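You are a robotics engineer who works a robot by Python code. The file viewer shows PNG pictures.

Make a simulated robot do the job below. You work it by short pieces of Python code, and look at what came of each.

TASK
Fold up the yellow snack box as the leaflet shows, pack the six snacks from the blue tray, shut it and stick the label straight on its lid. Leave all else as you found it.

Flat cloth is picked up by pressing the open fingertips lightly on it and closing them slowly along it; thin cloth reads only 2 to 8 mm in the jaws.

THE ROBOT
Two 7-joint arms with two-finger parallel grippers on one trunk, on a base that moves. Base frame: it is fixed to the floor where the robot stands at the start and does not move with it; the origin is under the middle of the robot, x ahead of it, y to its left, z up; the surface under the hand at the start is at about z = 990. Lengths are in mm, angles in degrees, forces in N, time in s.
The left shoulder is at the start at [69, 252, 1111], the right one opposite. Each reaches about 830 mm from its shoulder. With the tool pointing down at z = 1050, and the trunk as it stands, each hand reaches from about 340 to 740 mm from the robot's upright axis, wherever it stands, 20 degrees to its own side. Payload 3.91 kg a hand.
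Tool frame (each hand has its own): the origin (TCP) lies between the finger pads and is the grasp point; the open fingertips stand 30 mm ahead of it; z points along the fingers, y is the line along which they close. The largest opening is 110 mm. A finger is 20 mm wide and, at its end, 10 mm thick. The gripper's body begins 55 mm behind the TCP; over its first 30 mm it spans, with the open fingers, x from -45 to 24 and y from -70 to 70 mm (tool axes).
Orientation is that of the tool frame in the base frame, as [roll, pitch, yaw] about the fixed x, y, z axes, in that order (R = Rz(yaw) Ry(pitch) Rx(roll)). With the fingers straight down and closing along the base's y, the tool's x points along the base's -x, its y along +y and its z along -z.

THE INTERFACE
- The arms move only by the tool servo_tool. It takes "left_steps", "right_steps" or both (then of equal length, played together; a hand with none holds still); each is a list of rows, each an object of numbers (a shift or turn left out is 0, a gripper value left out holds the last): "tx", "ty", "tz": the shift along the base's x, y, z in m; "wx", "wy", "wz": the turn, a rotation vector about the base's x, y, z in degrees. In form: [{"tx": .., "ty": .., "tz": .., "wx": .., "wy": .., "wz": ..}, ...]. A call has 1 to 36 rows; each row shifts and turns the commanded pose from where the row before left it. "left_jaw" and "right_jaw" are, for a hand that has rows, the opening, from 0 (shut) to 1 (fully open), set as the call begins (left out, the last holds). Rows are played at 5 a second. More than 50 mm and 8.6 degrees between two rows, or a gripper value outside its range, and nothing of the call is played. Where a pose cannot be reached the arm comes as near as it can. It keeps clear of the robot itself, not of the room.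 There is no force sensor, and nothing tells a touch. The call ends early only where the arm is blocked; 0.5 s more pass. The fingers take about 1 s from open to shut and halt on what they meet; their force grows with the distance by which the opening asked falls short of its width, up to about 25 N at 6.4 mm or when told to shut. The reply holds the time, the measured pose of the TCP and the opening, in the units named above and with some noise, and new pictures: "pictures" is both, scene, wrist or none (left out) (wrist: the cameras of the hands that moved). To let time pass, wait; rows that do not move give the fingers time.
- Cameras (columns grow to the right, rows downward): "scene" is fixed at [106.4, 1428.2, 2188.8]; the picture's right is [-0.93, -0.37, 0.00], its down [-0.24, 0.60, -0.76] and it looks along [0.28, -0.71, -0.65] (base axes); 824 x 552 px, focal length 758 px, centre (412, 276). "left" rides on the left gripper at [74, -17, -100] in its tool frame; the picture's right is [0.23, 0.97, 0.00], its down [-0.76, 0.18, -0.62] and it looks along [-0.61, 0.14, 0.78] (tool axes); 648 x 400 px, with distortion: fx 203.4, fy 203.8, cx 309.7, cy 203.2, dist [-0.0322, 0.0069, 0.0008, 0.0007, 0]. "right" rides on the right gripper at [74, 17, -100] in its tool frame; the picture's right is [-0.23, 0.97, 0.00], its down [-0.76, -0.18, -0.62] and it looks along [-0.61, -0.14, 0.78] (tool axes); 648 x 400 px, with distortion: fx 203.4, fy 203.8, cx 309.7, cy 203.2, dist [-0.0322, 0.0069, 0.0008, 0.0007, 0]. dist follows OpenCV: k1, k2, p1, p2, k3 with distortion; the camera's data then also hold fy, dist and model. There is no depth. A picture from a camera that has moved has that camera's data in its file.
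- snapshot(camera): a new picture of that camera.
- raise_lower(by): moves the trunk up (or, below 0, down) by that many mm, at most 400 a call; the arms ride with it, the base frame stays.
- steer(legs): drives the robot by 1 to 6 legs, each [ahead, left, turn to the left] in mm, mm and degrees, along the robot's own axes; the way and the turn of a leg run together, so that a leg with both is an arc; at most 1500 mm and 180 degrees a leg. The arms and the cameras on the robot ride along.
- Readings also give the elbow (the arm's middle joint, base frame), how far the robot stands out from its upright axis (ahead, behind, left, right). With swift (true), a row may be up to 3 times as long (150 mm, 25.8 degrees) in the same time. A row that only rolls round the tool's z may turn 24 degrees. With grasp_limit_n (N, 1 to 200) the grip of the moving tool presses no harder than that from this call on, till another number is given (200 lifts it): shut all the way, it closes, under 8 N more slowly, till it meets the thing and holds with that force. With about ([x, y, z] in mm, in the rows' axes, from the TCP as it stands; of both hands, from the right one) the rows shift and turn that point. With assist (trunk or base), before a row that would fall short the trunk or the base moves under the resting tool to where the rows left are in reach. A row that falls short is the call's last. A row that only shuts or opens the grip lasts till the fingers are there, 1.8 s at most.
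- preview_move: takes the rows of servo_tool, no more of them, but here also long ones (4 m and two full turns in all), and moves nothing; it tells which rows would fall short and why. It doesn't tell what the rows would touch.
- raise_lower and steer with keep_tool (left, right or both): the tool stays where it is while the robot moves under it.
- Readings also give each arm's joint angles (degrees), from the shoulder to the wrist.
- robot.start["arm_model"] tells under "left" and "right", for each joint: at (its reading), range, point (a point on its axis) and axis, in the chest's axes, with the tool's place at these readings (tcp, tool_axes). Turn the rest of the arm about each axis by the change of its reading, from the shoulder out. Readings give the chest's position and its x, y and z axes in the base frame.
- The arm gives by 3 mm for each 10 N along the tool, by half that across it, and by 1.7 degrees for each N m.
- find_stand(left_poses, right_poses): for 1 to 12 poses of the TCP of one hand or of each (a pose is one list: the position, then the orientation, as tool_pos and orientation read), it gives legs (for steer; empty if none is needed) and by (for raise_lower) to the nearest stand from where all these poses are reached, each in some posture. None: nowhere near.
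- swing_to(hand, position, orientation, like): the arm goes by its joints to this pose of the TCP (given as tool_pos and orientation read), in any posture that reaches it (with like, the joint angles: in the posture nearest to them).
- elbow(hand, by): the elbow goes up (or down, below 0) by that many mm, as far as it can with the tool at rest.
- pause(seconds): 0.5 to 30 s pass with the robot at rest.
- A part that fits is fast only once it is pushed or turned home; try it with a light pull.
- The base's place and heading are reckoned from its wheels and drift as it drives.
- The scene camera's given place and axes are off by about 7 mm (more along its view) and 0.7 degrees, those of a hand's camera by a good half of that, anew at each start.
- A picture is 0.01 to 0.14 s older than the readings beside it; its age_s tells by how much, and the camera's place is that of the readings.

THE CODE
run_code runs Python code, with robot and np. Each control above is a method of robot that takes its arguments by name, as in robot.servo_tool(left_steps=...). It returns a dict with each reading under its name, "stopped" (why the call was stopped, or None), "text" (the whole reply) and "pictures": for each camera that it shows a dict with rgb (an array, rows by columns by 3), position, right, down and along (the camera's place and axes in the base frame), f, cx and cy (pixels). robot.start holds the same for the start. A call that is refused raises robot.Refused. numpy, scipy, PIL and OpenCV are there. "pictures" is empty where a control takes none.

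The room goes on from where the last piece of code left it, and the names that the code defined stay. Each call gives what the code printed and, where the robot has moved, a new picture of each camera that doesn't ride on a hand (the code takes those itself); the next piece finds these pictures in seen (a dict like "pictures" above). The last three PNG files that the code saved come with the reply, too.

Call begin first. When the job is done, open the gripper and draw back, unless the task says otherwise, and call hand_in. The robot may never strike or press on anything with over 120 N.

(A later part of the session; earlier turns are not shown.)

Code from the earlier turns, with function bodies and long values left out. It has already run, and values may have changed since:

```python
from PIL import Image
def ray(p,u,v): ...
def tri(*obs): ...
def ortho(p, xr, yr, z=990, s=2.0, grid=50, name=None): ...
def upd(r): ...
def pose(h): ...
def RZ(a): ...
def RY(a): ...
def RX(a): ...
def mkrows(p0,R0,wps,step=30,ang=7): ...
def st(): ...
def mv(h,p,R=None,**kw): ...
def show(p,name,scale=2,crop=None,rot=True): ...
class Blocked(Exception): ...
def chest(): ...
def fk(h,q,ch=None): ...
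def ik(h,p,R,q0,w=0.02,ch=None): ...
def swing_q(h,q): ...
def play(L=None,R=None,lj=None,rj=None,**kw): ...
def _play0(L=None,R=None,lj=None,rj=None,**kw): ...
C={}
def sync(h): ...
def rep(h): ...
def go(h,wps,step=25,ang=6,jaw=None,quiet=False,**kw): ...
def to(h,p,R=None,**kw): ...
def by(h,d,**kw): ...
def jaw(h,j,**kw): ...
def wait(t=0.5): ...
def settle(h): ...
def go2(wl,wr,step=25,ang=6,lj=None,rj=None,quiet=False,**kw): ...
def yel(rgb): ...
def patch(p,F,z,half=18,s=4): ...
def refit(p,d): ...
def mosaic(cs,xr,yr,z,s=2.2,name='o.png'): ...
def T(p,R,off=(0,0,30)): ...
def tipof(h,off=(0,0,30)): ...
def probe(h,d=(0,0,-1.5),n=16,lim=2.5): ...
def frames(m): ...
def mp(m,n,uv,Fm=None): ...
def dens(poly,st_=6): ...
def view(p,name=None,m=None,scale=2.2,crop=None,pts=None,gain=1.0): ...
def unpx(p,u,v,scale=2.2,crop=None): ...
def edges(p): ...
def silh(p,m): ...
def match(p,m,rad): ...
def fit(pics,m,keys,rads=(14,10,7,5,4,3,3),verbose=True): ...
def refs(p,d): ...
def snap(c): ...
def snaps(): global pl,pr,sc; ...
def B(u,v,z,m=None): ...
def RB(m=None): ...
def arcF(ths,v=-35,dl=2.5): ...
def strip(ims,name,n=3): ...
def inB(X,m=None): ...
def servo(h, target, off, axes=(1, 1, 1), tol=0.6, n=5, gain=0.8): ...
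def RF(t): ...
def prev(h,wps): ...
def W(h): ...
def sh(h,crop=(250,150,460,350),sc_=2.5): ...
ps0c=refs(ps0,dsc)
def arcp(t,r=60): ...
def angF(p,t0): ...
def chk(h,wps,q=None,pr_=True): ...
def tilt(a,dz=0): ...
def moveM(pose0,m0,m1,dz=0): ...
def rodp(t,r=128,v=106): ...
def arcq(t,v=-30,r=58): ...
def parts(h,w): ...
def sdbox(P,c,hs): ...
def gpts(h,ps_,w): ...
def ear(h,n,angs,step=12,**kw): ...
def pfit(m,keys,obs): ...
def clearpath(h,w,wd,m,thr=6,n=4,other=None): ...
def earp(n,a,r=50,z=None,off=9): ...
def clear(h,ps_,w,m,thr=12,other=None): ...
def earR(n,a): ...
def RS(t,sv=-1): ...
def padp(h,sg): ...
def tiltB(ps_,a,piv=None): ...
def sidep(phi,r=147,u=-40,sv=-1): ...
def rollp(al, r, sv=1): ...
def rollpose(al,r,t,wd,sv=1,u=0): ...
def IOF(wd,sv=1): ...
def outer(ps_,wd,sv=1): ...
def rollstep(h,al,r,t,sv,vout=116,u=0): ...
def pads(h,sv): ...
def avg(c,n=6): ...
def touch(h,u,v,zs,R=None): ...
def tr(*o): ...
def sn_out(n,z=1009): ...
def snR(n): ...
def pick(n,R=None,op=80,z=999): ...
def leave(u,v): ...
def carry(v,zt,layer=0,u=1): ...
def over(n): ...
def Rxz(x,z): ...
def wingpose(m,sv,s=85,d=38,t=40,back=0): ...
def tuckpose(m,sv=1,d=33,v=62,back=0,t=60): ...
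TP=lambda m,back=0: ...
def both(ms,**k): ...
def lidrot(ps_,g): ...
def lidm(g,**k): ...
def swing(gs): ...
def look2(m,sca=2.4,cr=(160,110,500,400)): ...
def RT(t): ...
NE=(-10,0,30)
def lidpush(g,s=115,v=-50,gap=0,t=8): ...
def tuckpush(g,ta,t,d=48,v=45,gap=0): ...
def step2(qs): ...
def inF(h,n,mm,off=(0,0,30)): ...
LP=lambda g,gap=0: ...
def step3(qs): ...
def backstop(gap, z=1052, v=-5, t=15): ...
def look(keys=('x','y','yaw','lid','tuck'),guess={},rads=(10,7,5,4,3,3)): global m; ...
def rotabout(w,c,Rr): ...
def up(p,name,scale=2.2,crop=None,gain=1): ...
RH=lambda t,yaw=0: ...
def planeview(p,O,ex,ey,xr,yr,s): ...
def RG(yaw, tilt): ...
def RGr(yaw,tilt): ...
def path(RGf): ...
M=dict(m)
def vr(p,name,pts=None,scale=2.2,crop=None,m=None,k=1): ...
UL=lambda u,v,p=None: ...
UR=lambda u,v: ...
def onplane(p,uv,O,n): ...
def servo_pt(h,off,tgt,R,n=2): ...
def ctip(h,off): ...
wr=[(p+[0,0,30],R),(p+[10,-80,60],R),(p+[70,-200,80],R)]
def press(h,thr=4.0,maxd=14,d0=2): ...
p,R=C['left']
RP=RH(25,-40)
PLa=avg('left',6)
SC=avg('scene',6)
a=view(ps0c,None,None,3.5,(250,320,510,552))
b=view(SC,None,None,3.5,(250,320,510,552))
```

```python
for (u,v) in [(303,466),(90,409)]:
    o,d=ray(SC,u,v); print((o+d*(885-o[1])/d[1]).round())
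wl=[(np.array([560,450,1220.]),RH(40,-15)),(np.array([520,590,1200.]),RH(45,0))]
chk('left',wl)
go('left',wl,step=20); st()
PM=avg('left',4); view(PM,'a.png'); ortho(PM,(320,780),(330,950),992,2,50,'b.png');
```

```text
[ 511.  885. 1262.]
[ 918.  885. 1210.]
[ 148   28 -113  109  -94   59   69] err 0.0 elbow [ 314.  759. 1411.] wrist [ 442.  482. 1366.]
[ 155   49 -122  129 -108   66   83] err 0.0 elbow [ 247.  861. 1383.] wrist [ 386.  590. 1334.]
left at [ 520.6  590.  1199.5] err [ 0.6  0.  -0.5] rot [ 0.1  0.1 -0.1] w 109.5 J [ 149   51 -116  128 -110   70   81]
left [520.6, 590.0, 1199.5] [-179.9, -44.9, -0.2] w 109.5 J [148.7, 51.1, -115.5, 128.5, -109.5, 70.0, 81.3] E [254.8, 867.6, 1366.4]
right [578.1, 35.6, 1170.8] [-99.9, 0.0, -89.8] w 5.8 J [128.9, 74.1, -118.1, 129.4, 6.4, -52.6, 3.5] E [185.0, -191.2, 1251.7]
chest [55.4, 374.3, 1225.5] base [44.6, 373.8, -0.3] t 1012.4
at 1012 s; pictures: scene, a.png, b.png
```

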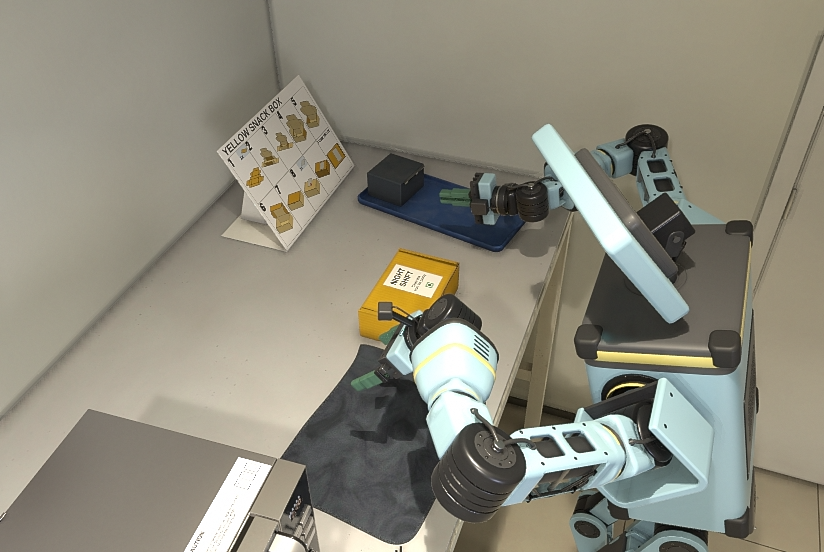

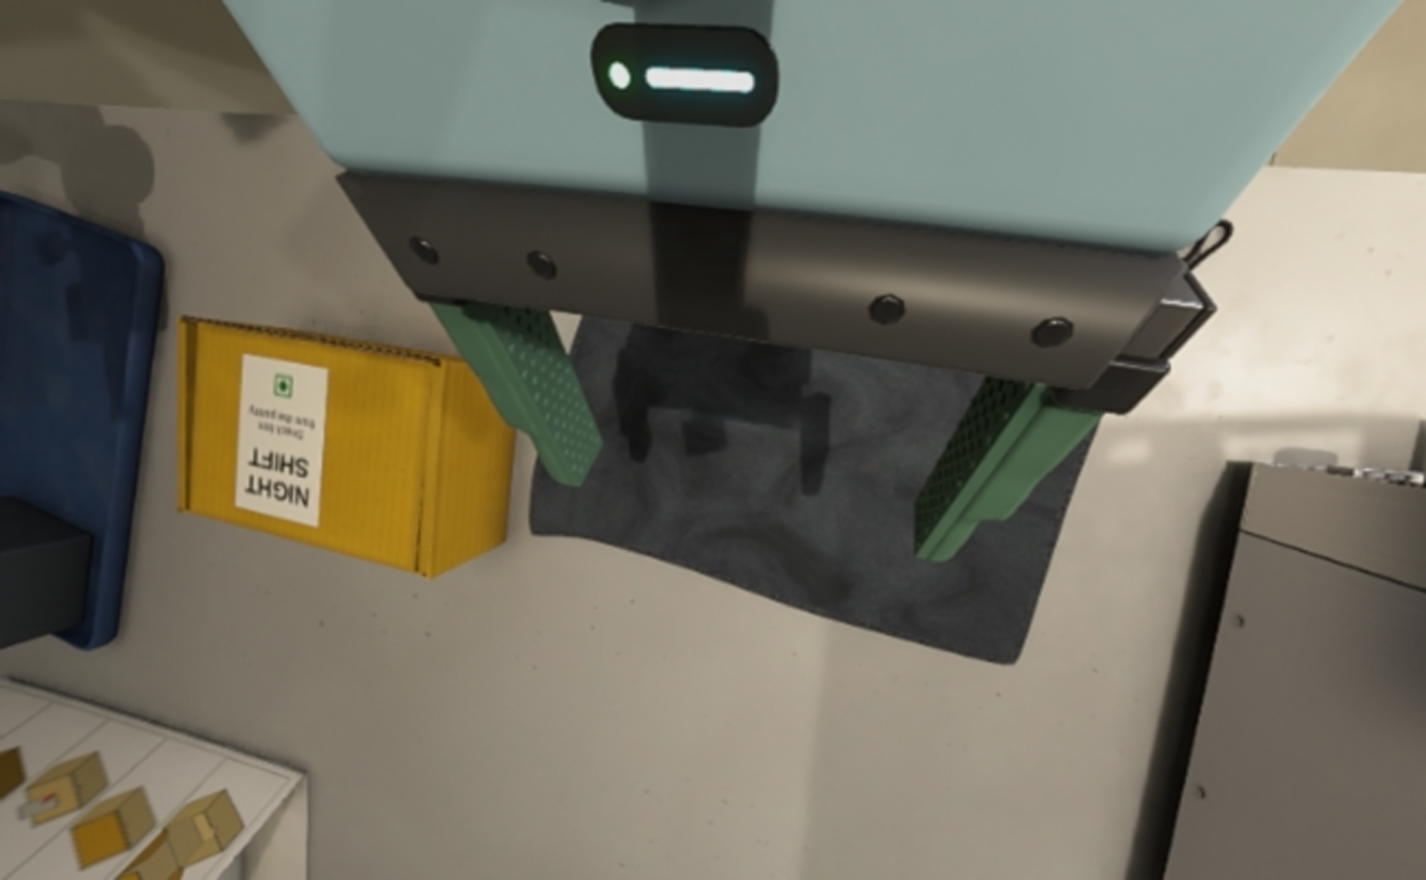

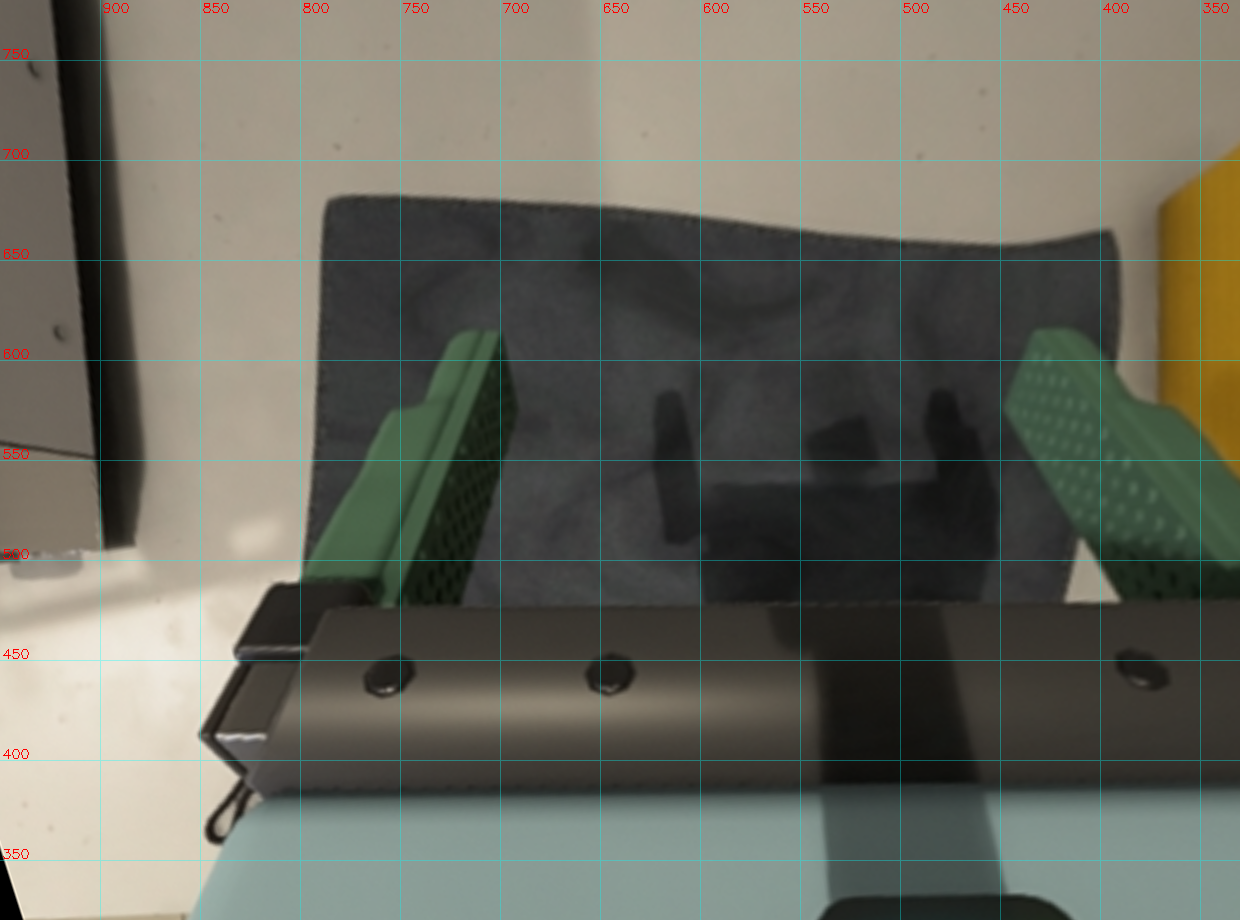

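```python
RD=RH(22,20)
X0=np.array([648,725,994.])
wl=[T(X0+[-40,-60,130],RD,NE),T(X0+[0,0,40],RD,NE),T(X0+[0,0,8],RD,NE)]
chk('left',wl+[T(X0+[22,30,0],RD,NE)])
for w in wl: print(gpts('left',w,60)[:,1].max().round())
go('left',wl[:1],step=20,jaw=0.55); st()
go('left',wl[1:],step=12); st()
for i in range(8):
    p,R=C['left']; go('left',[(p-[0,0,2],R)],step=3,quiet=True)
    a=tipof('left',NE); c=ctip('left',NE); print(a.round(1),(a-c).round(1))
    if a[2]-c[2]>1.8 and a[2]<997: break
PM=avg('left',2); view(PM,'a.png');
```

```text
[ 139   44 -117   95  -88   76   68] err 0.0 elbow [ 302.  836. 1347.] wrist [ 539.  640. 1332.]
[ 129   46 -121   86  -93   65   61] err 0.0 elbow [ 314.  846. 1301.] wrist [ 579.  700. 1242.]
[ 126   46 -122   86  -95   62   62] err 0.0 elbow [ 319.  845. 1288.] wrist [ 579.  700. 1210.]
[ 123   45 -121   78  -92   60   55] err 0.0 elbow [ 324.  842. 1278.] wrist [ 601.  730. 1202.]
731.0
791.0
791.0
left at [ 606.7  664.1 1155. ] err [ 0.5 -0.2 -0.6] rot [0.3 0.  0.1] w 60.7 J [ 138   44 -117   95  -88   77   68]
left [606.7, 664.1, 1155.0] [-179.7, -22.1, 20.0] w 60.7 J [138.5, 43.6, -116.6, 94.8, -88.4, 76.6, 68.5] E [302.9, 836.8, 1344.5]
right [578.0, 35.6, 1170.4] [-99.9, 0.0, -89.8] w 5.8 J [128.8, 74.1, -118.1, 129.4, 6.3, -52.6, 3.6] E [185.0, -191.2, 1251.7]
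chest [55.3, 374.2, 1225.5] base [44.6, 373.8, -0.3] t 1014.7
left at [ 649.2  724.6 1033.6] err [3.  0.3 0. ] rot [0.3 0.  0.1] w 60.7 J [ 125   45 -122   85  -95   62   62]
left [649.2, 724.6, 1033.6] [-179.7, -22.1, 20.0] w 60.7 J [125.4, 45.1, -121.8, 85.2, -95.1, 62.3, 62.3] E [321.1, 842.6, 1286.0]
right [578.1, 35.7, 1170.3] [-99.9, 0.0, -89.8] w 5.8 J [128.7, 74.0, -118.2, 129.4, 6.3, -52.6, 3.7] E [185.0, -191.2, 1251.7]
chest [55.2, 374.3, 1225.8] base [44.6, 373.8, -0.3] t 1017.7
[649.6 724.4 998.8] [ 1.6 -0.6 -1.2]
[649.2 724.9 997.6] [ 1.2 -0.1 -0.4]
[650.4 724.1 994.8] [ 2.4 -0.9 -1.2]
[649.9 724.3 993.6] [ 1.9 -0.7 -0.4]
[650.9 725.3 992.1] [2.9 0.3 0.1]
[649.4 725.4 992. ] [1.4 0.4 2. ]
at 1021 s; pictures: scene, a.png
```

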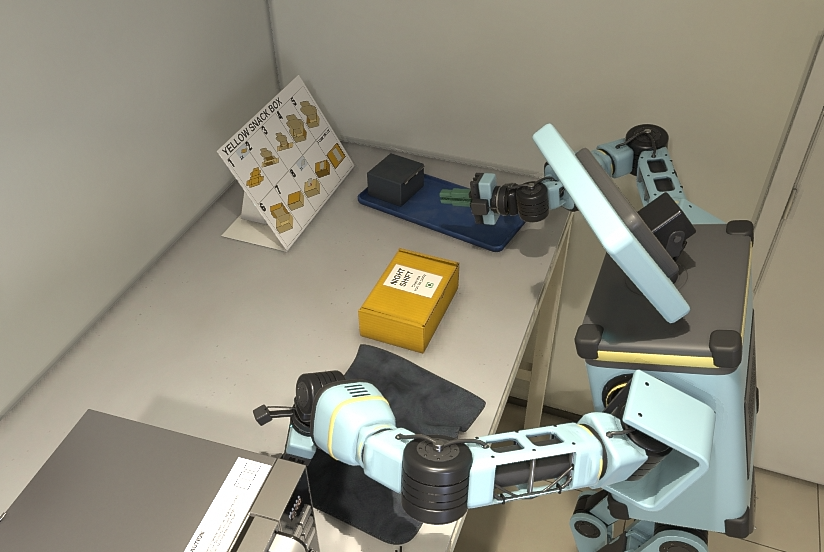

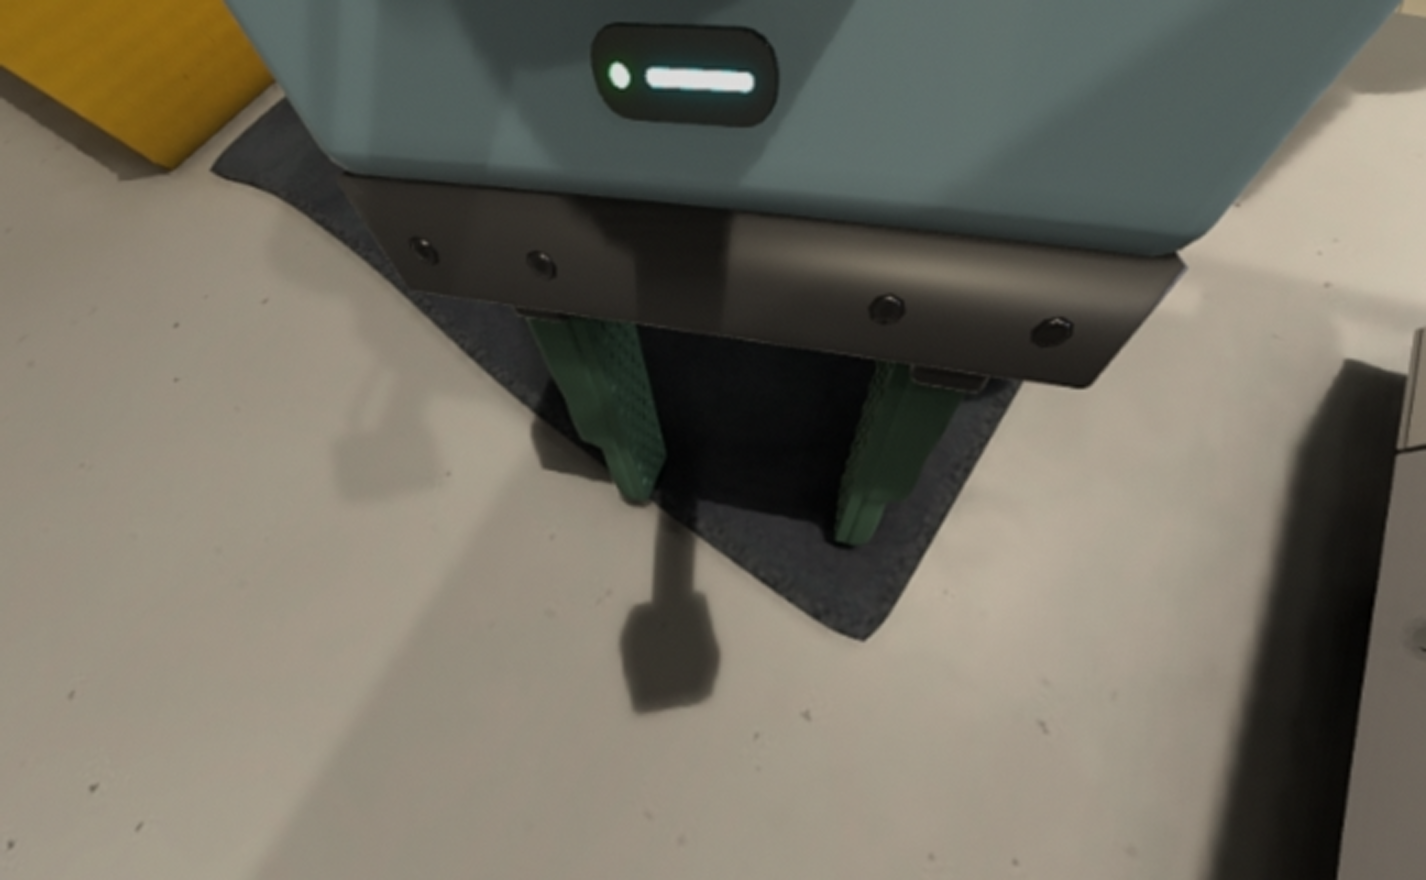

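```python
p,R=C['left']; go('left',[(p+[22,30,0],R)],step=3); st()
PM=avg('left',2); view(PM,'a.png')
p,R=C['left']; go('left',[(p+[0,0,25],R)],step=8)
go('left',[(p+[-40,-90,140],R),(np.array([560,420,1230.]),RH(35,-15))],step=20)
def cmp():
    global SC
    SC=avg('scene',4)
    a=ortho(ps0c,(320,780),(330,920),992,1.5,50); b=ortho(SC,(320,780),(330,920),992,1.5,50)
    Image.fromarray(np.hstack([a,b])).save('b.png')
cmp()
```

```text
left at [ 668.6  752.4 1023.6] err [ 0.4 -1.9  2. ] rot [ 0.2 -0.2  0.1] w 60.7 J [ 122   45 -120   78  -93   60   55]
left [668.6, 752.4, 1023.6] [-179.9, -22.2, 20.1] w 60.7 J [122.2, 44.9, -120.5, 77.6, -93.3, 60.4, 55.3] E [327.5, 842.6, 1274.7]
right [577.7, 35.3, 1170.5] [-99.9, 0.1, -89.8] w 5.8 J [128.7, 74.1, -118.2, 129.4, 6.2, -52.6, 3.7] E [185.3, -192.6, 1251.3]
chest [54.9, 375.2, 1226.3] base [44.6, 373.8, -0.3] t 1023.6
left at [ 669.   753.1 1045.7] err [ 0.8 -1.2 -0.9] rot [ 0.4 -0.1  0.3] w 60.7 J [ 124   45 -120   77  -92   63   54]
left at [ 562.1  418.6 1229.7] err [ 2.1 -1.4 -0.3] rot [ 0.3 -0.2 -0.2] w 60.7 J [ 142   24 -106  101  -89   67   65]
at 1030 s; pictures: scene, a.png, b.png
```

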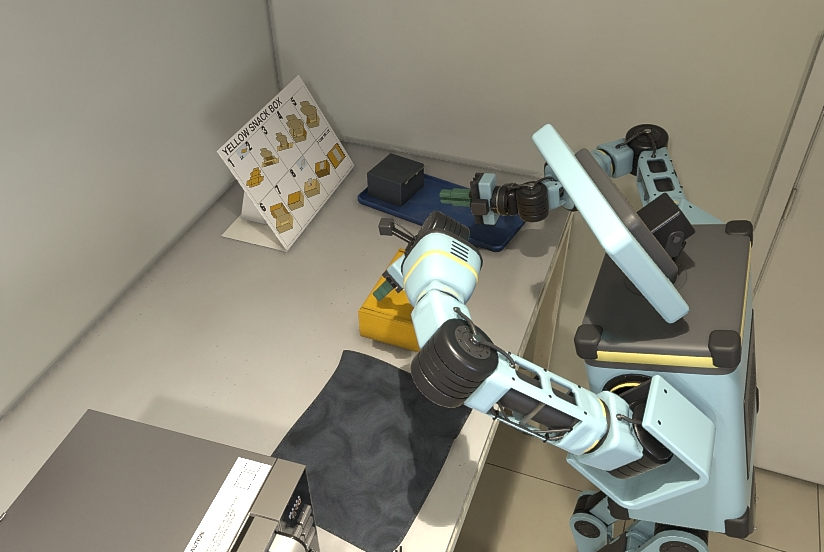

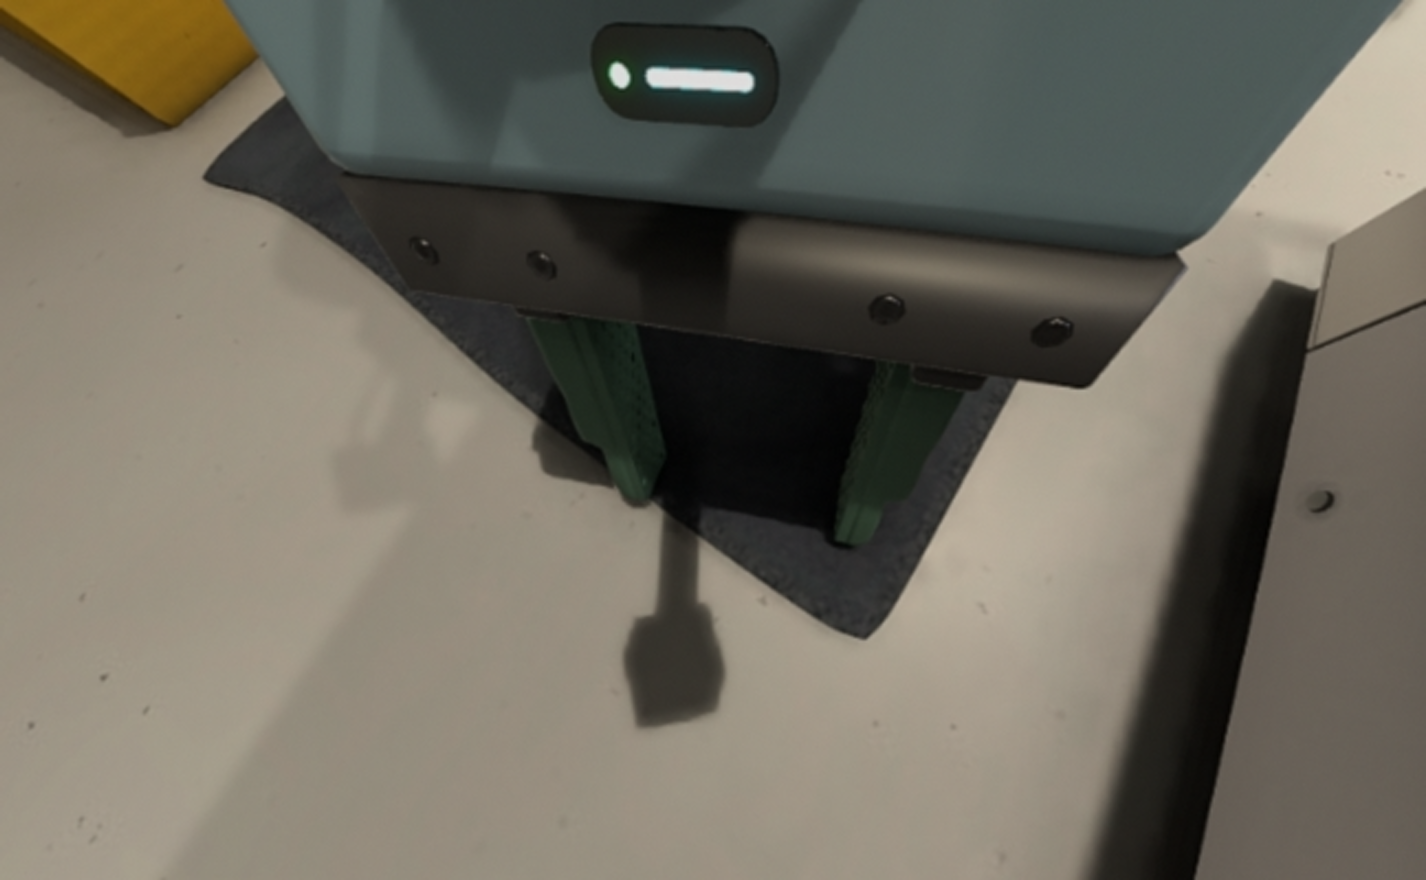

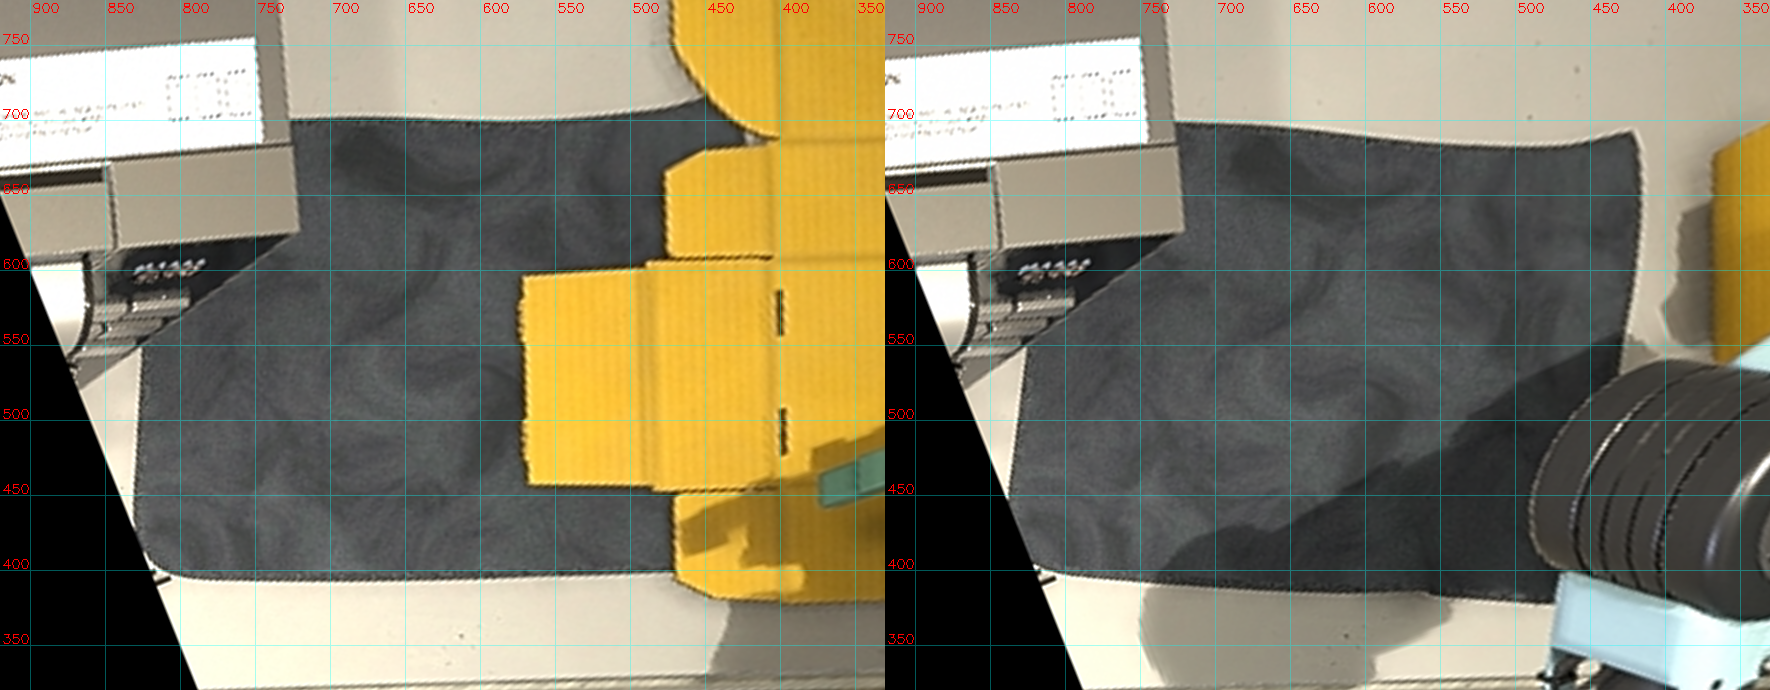

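```python
RD=RH(22,0)
X0=np.array([650,482,994.])
wl=[T(X0+[-10,0,130],RD,NE),T(X0+[0,0,40],RD,NE),T(X0+[0,0,4],RD,NE)]
chk('left',wl+[T(X0+[25,0,0],RD,NE)])
for w in wl: print(clear('left',w,60,M))
go('left',wl[:1],step=20); go('left',wl[1:],step=12)
for i in range(8):
    p,R=C['left']; go('left',[(p-[0,0,2],R)],step=3,quiet=True)
    a=tipof('left',NE); c=ctip('left',NE); print(a.round(1),(a-c).round(1))
    if a[2]-c[2]>1.6 and a[2]<995: break
p,R=C['left']; go('left',[(p+[25,-2,0],R)],step=3)
p,R=C['left']; go('left',[(p+[0,0,25],R)],step=8)
go('left',[(p+[-30,0,150],R),(np.array([580,300,1240.]),RH(38,-25))],step=20)
cmp()
```

```text
[ 133   21 -111   82  -83   72   59] err 0.0 elbow [ 369.  718. 1351.] wrist [ 567.  482. 1332.]
[ 125   20 -115   82  -90   64   63] err 0.0 elbow [ 385.  714. 1310.] wrist [ 577.  482. 1242.]
[ 122   20 -117   82  -93   61   65] err 0.0 elbow [ 390.  712. 1293.] wrist [ 577.  482. 1206.]
[ 120   17 -116   74  -91   61   60] err 0.0 elbow [ 396.  698. 1282.] wrist [ 602.  482. 1202.]
[]
[]
['table 7']
left at [ 638.4  482.1 1155.2] err [ 0.4  0.1 -0.4] rot [-0.1  0.1  0.2] w 60.7 J [ 132   21 -110   82  -84   72   59]
left at [ 648.7  481.5 1028.2] err [ 0.7 -0.5 -1.4] rot [ 0. -0.  0.] w 60.7 J [ 123   20 -117   82  -92   61   65]
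[651.5 481.1 995.5] [ 1.5 -0.9 -0.5]
[649.8 481.7 994.7] [-0.2 -0.3  0.7]
[650.6 480.6 992.8] [ 0.6 -1.4  0.8]
[650.6 480.6 992.3] [ 0.6 -1.4  2.3]
left at [ 673.3  479.  1023.4] err [ 0.3 -1.   1.8] rot [-0.1 -0.1 -0.1] w 60.7 J [ 120   17 -116   75  -91   61   60]
left at [ 673.3  478.4 1046.5] err [ 0.3 -1.6 -0.1] rot [-0.  -0.  -0.1] w 60.7 J [ 122   17 -114   75  -90   63   59]
left at [ 582.3  298.5 1241.3] err [ 2.3 -1.5  1.3] rot [0.3 0.2 0.1] w 60.7 J [ 137    7 -101   84  -89   64   56]
at 1044 s; pictures: scene, b.png
```

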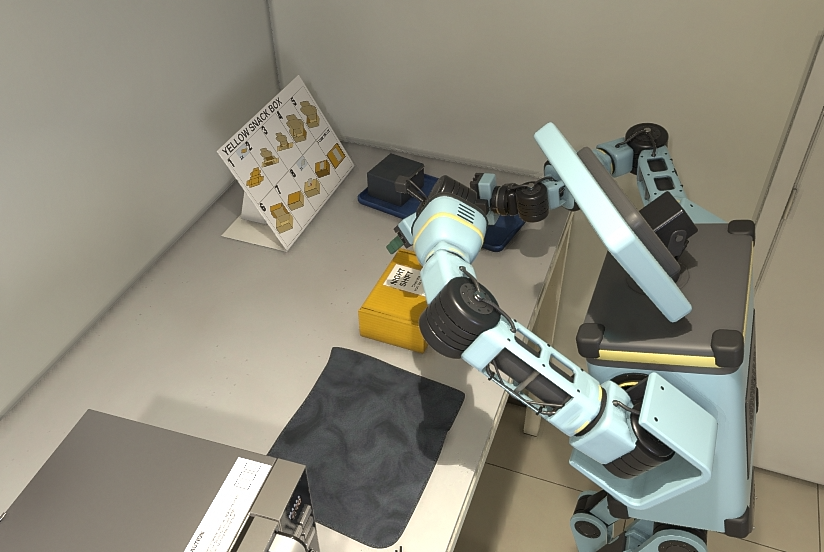

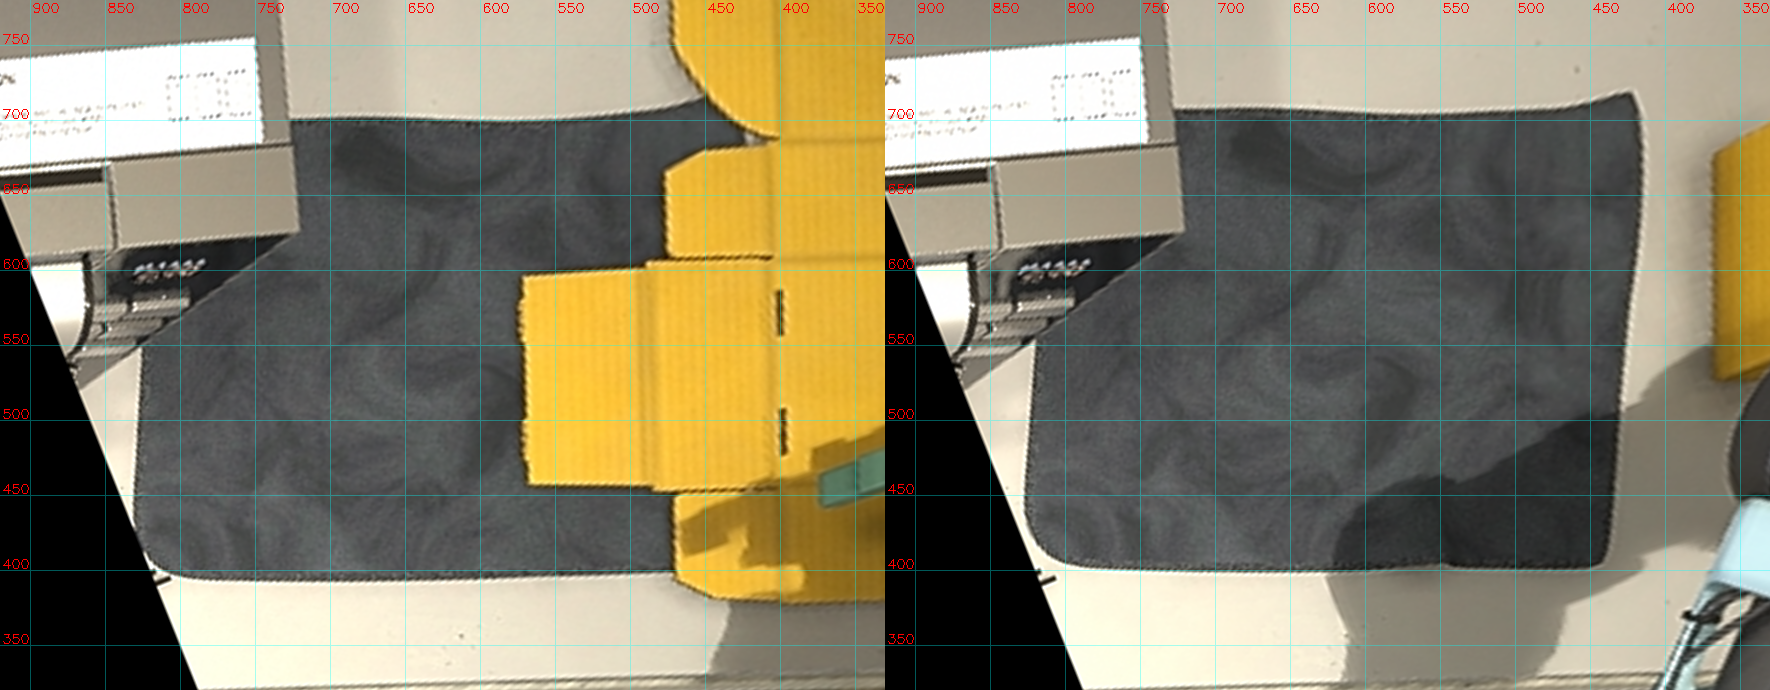

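```python
RD=RH(28,-5)
X0=np.array([590,275,1068.])
wl=[T(X0+[0,0,60],RD,NE),T(X0+[0,0,4],RD,NE)]
chk('left',wl)
go('left',wl[:1],step=20,jaw=0.64); go('left',wl[1:],step=10)
for i in range(6):
    p,R=C['left']; go('left',[(p-[0,0,2],R)],step=3,quiet=True)
    a=tipof('left',NE); c=ctip('left',NE); print(a.round(1),(a-c).round(1))
    if a[2]-c[2]>1.8: break
Q0=avg('left',4); w0=W('left')
jaw('left',0.57); print(w0,W('left'))
Q1=avg('left',4)
a=ortho(Q0,(540,700),(120,390),1069,4,10); b=ortho(Q1,(540,700),(120,390),1069,4,10); Image.fromarray(np.vstack([a,b])).save('a.png')
```

```text
[ 132   -5 -107   72  -86   71   73] err 0.0 elbow [ 372.  564. 1358.] wrist [ 496.  283. 1327.]
[ 128   -6 -111   74  -90   67   77] err 0.0 elbow [ 382.  563. 1334.] wrist [ 496.  283. 1271.]
left at [ 584.4  274.3 1159.6] err [-0.4 -1.2  0.4] rot [-0.1  0.1  0.2] w 70.9 J [ 132   -5 -106   72  -86   72   73]
left at [ 586.2  275.2 1104.4] err [ 1.4 -0.3  1.2] rot [ 0.1 -0.   0. ] w 70.9 J [ 131   -6 -112   75  -88   66   77]
[ 589.9  273.2 1070.4] [-0.1 -1.8  0.4]
[ 590.5  275.2 1069.3] [0.5 0.2 1.3]
[ 590.5  275.1 1069.1] [0.5 0.1 3.1]
70.9 62.3
at 1049 s; pictures: scene, a.png
```

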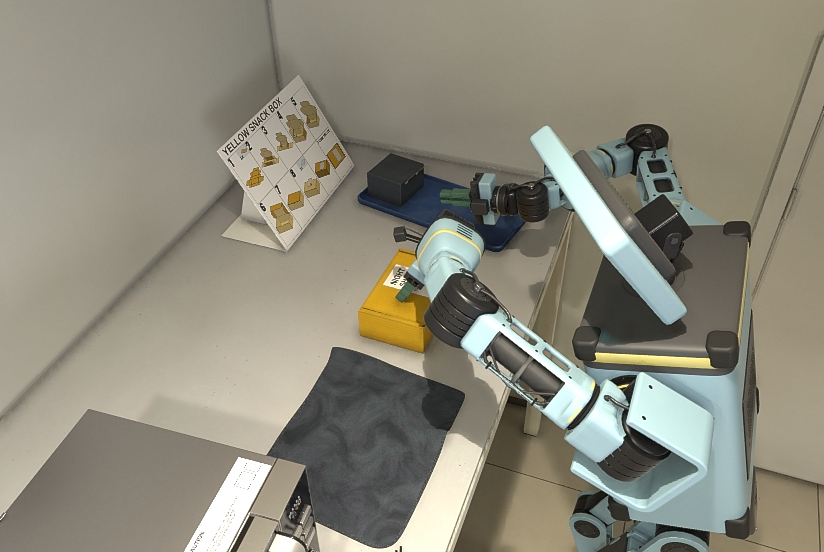

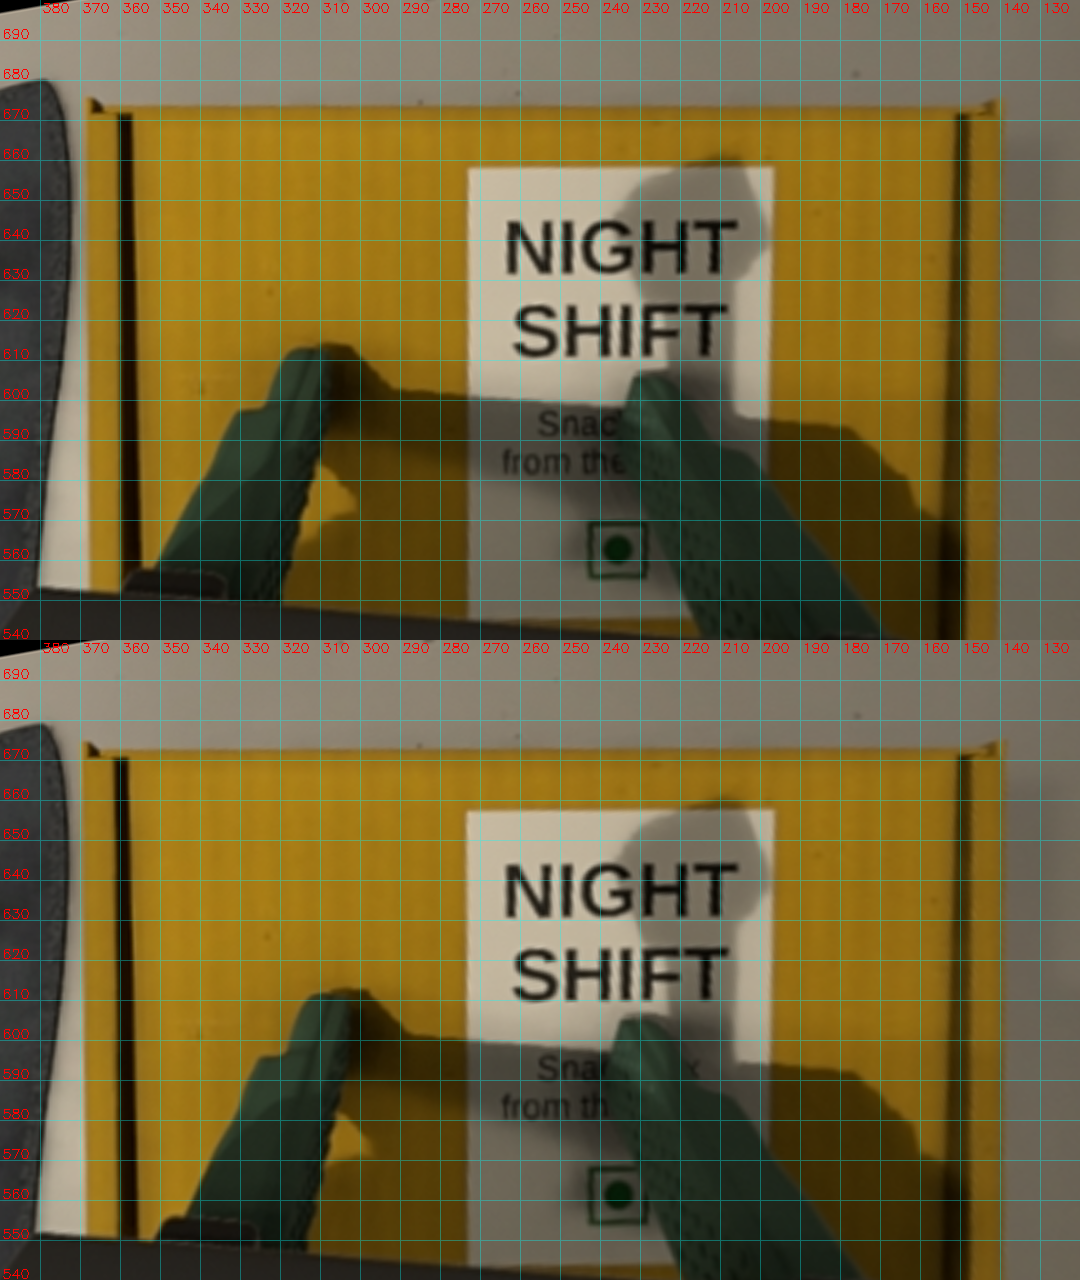

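```python
p,R=C['left']; go('left',[(p+[0,0,20],R)],step=8)
go('left',[(p+[-30,30,90],R),(np.array([500,400,1230.]),RH(45,-15))],step=20,jaw=1.0)
PF=avg('left',4); view(PF,'a.png')
go('left',[(np.array([500,540,1280.]),RH(45,-5))],step=20)
p,R=C['right']; w=[(p+[0,10,90],R)]; chk('right',w); go('right',w,step=20,jaw=1.0)
robot.pause(seconds=4); st()
SC=avg('scene',6)
a=view(ps0c,None,None,2.4,(200,60,590,380)); b=view(SC,None,None,2.4,(200,60,590,380)); Image.fromarray(np.hstack([a,b])).save('b.png')
view(SC,'c.png',None,7,(340,230,480,370));
```

```text
left at [ 586.1  275.6 1117. ] err [ 1.3  0.1 -0.2] rot [-0.  -0.   0.1] w 62.7 J [ 132   -6 -110   74  -88   68   76]
left at [ 499.1  400.7 1230.3] err [-0.9  0.7  0.3] rot [-0.1  0.1 -0. ] w 109.8 J [ 149   24 -107  119 -101   65   86]
left at [ 500.1  538.9 1281.1] err [ 0.1 -1.1  1.1] rot [ 0.1 -0.2  0.1] w 109.8 J [ 153   45 -105  123  -96   75   75]
[ 141   72 -114  128   27  -54   -8] err 0.0 elbow [ 186. -186. 1283.] wrist [ 390.   45. 1294.]
right at [ 577.2   47.8 1262.7] err [0.1 2.1 2. ] rot [ 0. -0. -0.] w 109.7 J [ 139   72 -112  128   27  -55   -9]
left [500.2, 539.0, 1280.9] [-179.8, -45.2, -5.0] w 109.8 J [152.8, 44.8, -104.9, 123.3, -96.2, 74.7, 75.5] E [259.4, 839.7, 1401.0]
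right [577.2, 47.8, 1262.7] [-100.0, 0.0, -89.8] w 109.7 J [139.0, 72.0, -111.7, 128.3, 26.8, -55.1, -8.9] E [185.7, -184.7, 1279.9]
chest [54.5, 374.1, 1224.5] base [44.6, 373.8, -0.3] t 1056.2
at 1060 s; pictures: scene, a.png, b.png, c.png
```

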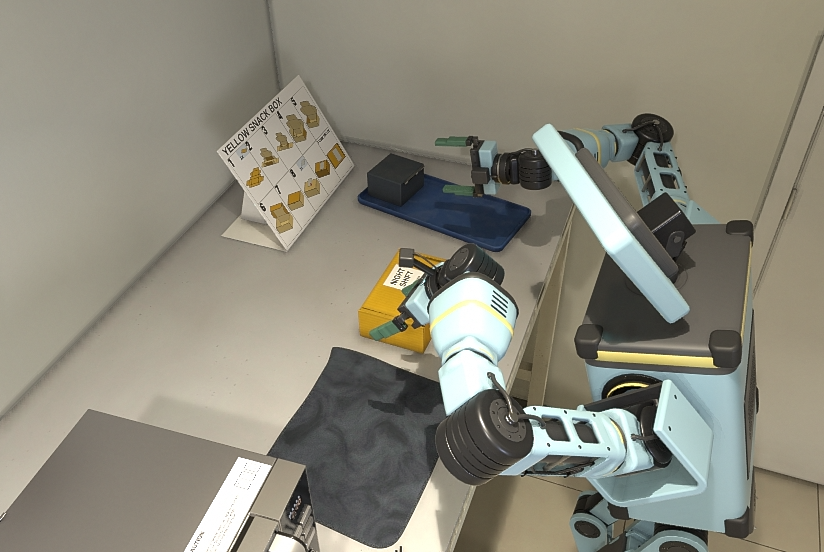

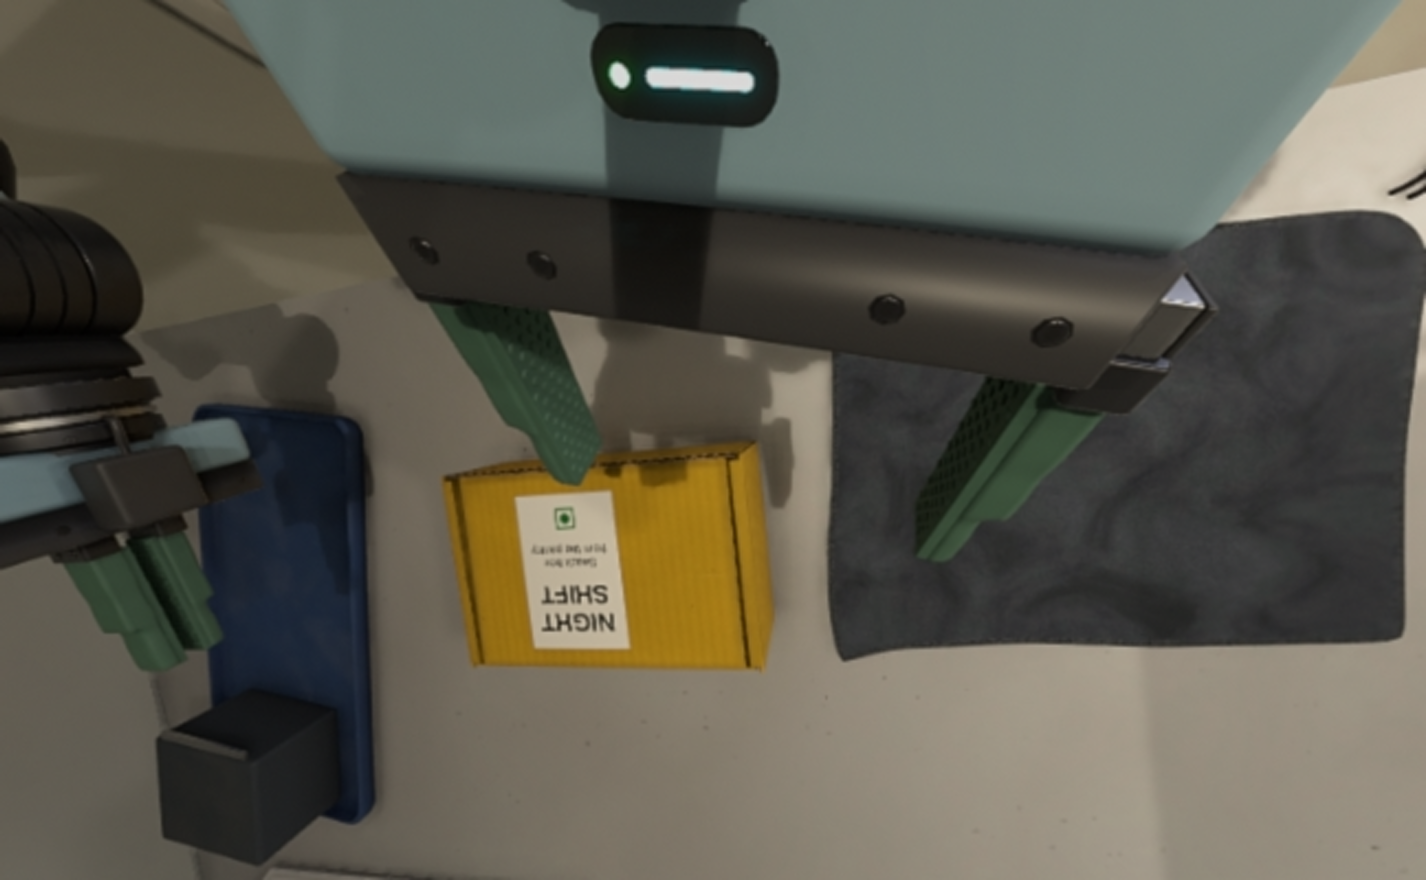

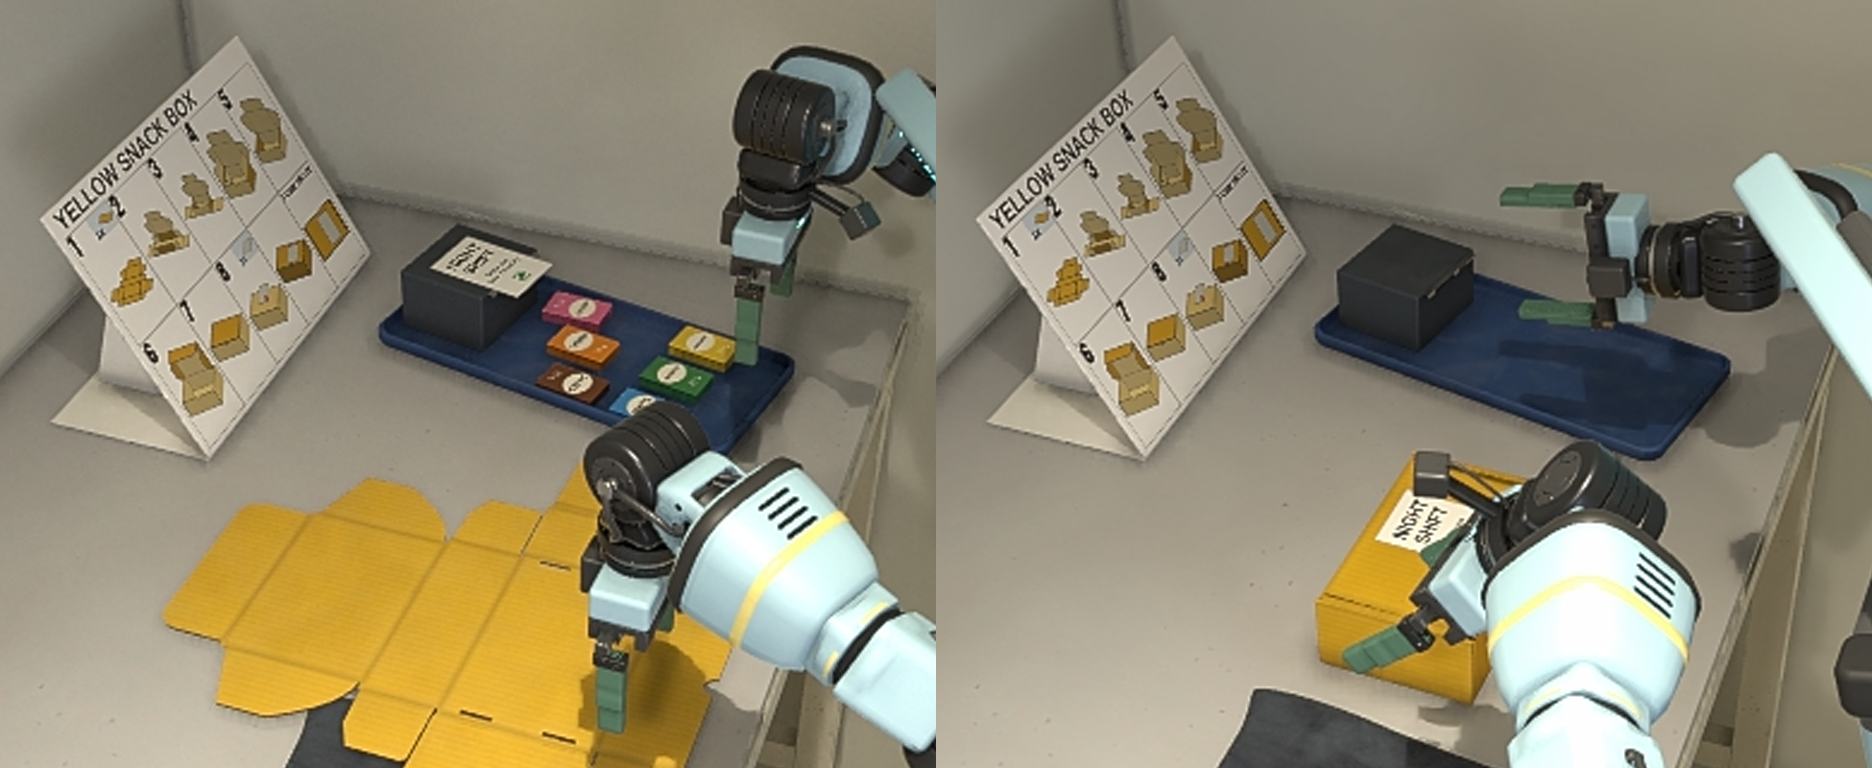

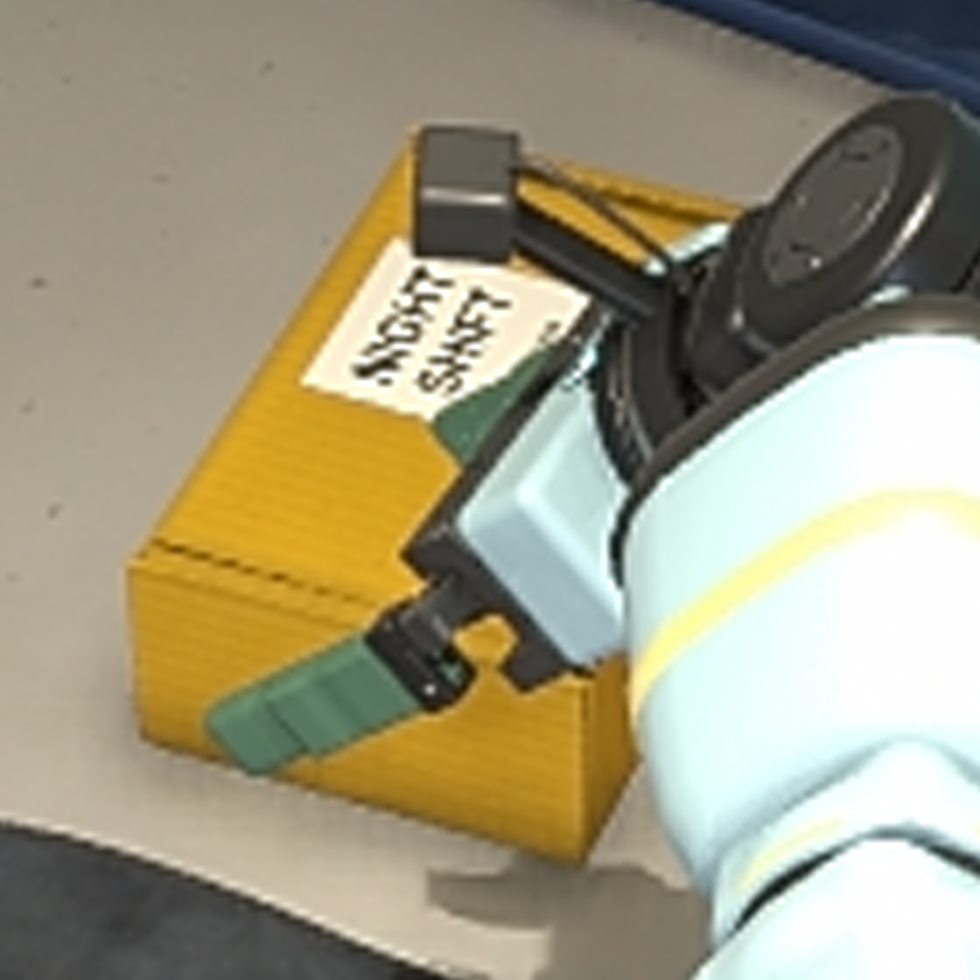

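Request:
hand_in()

```text
Handed in.
```

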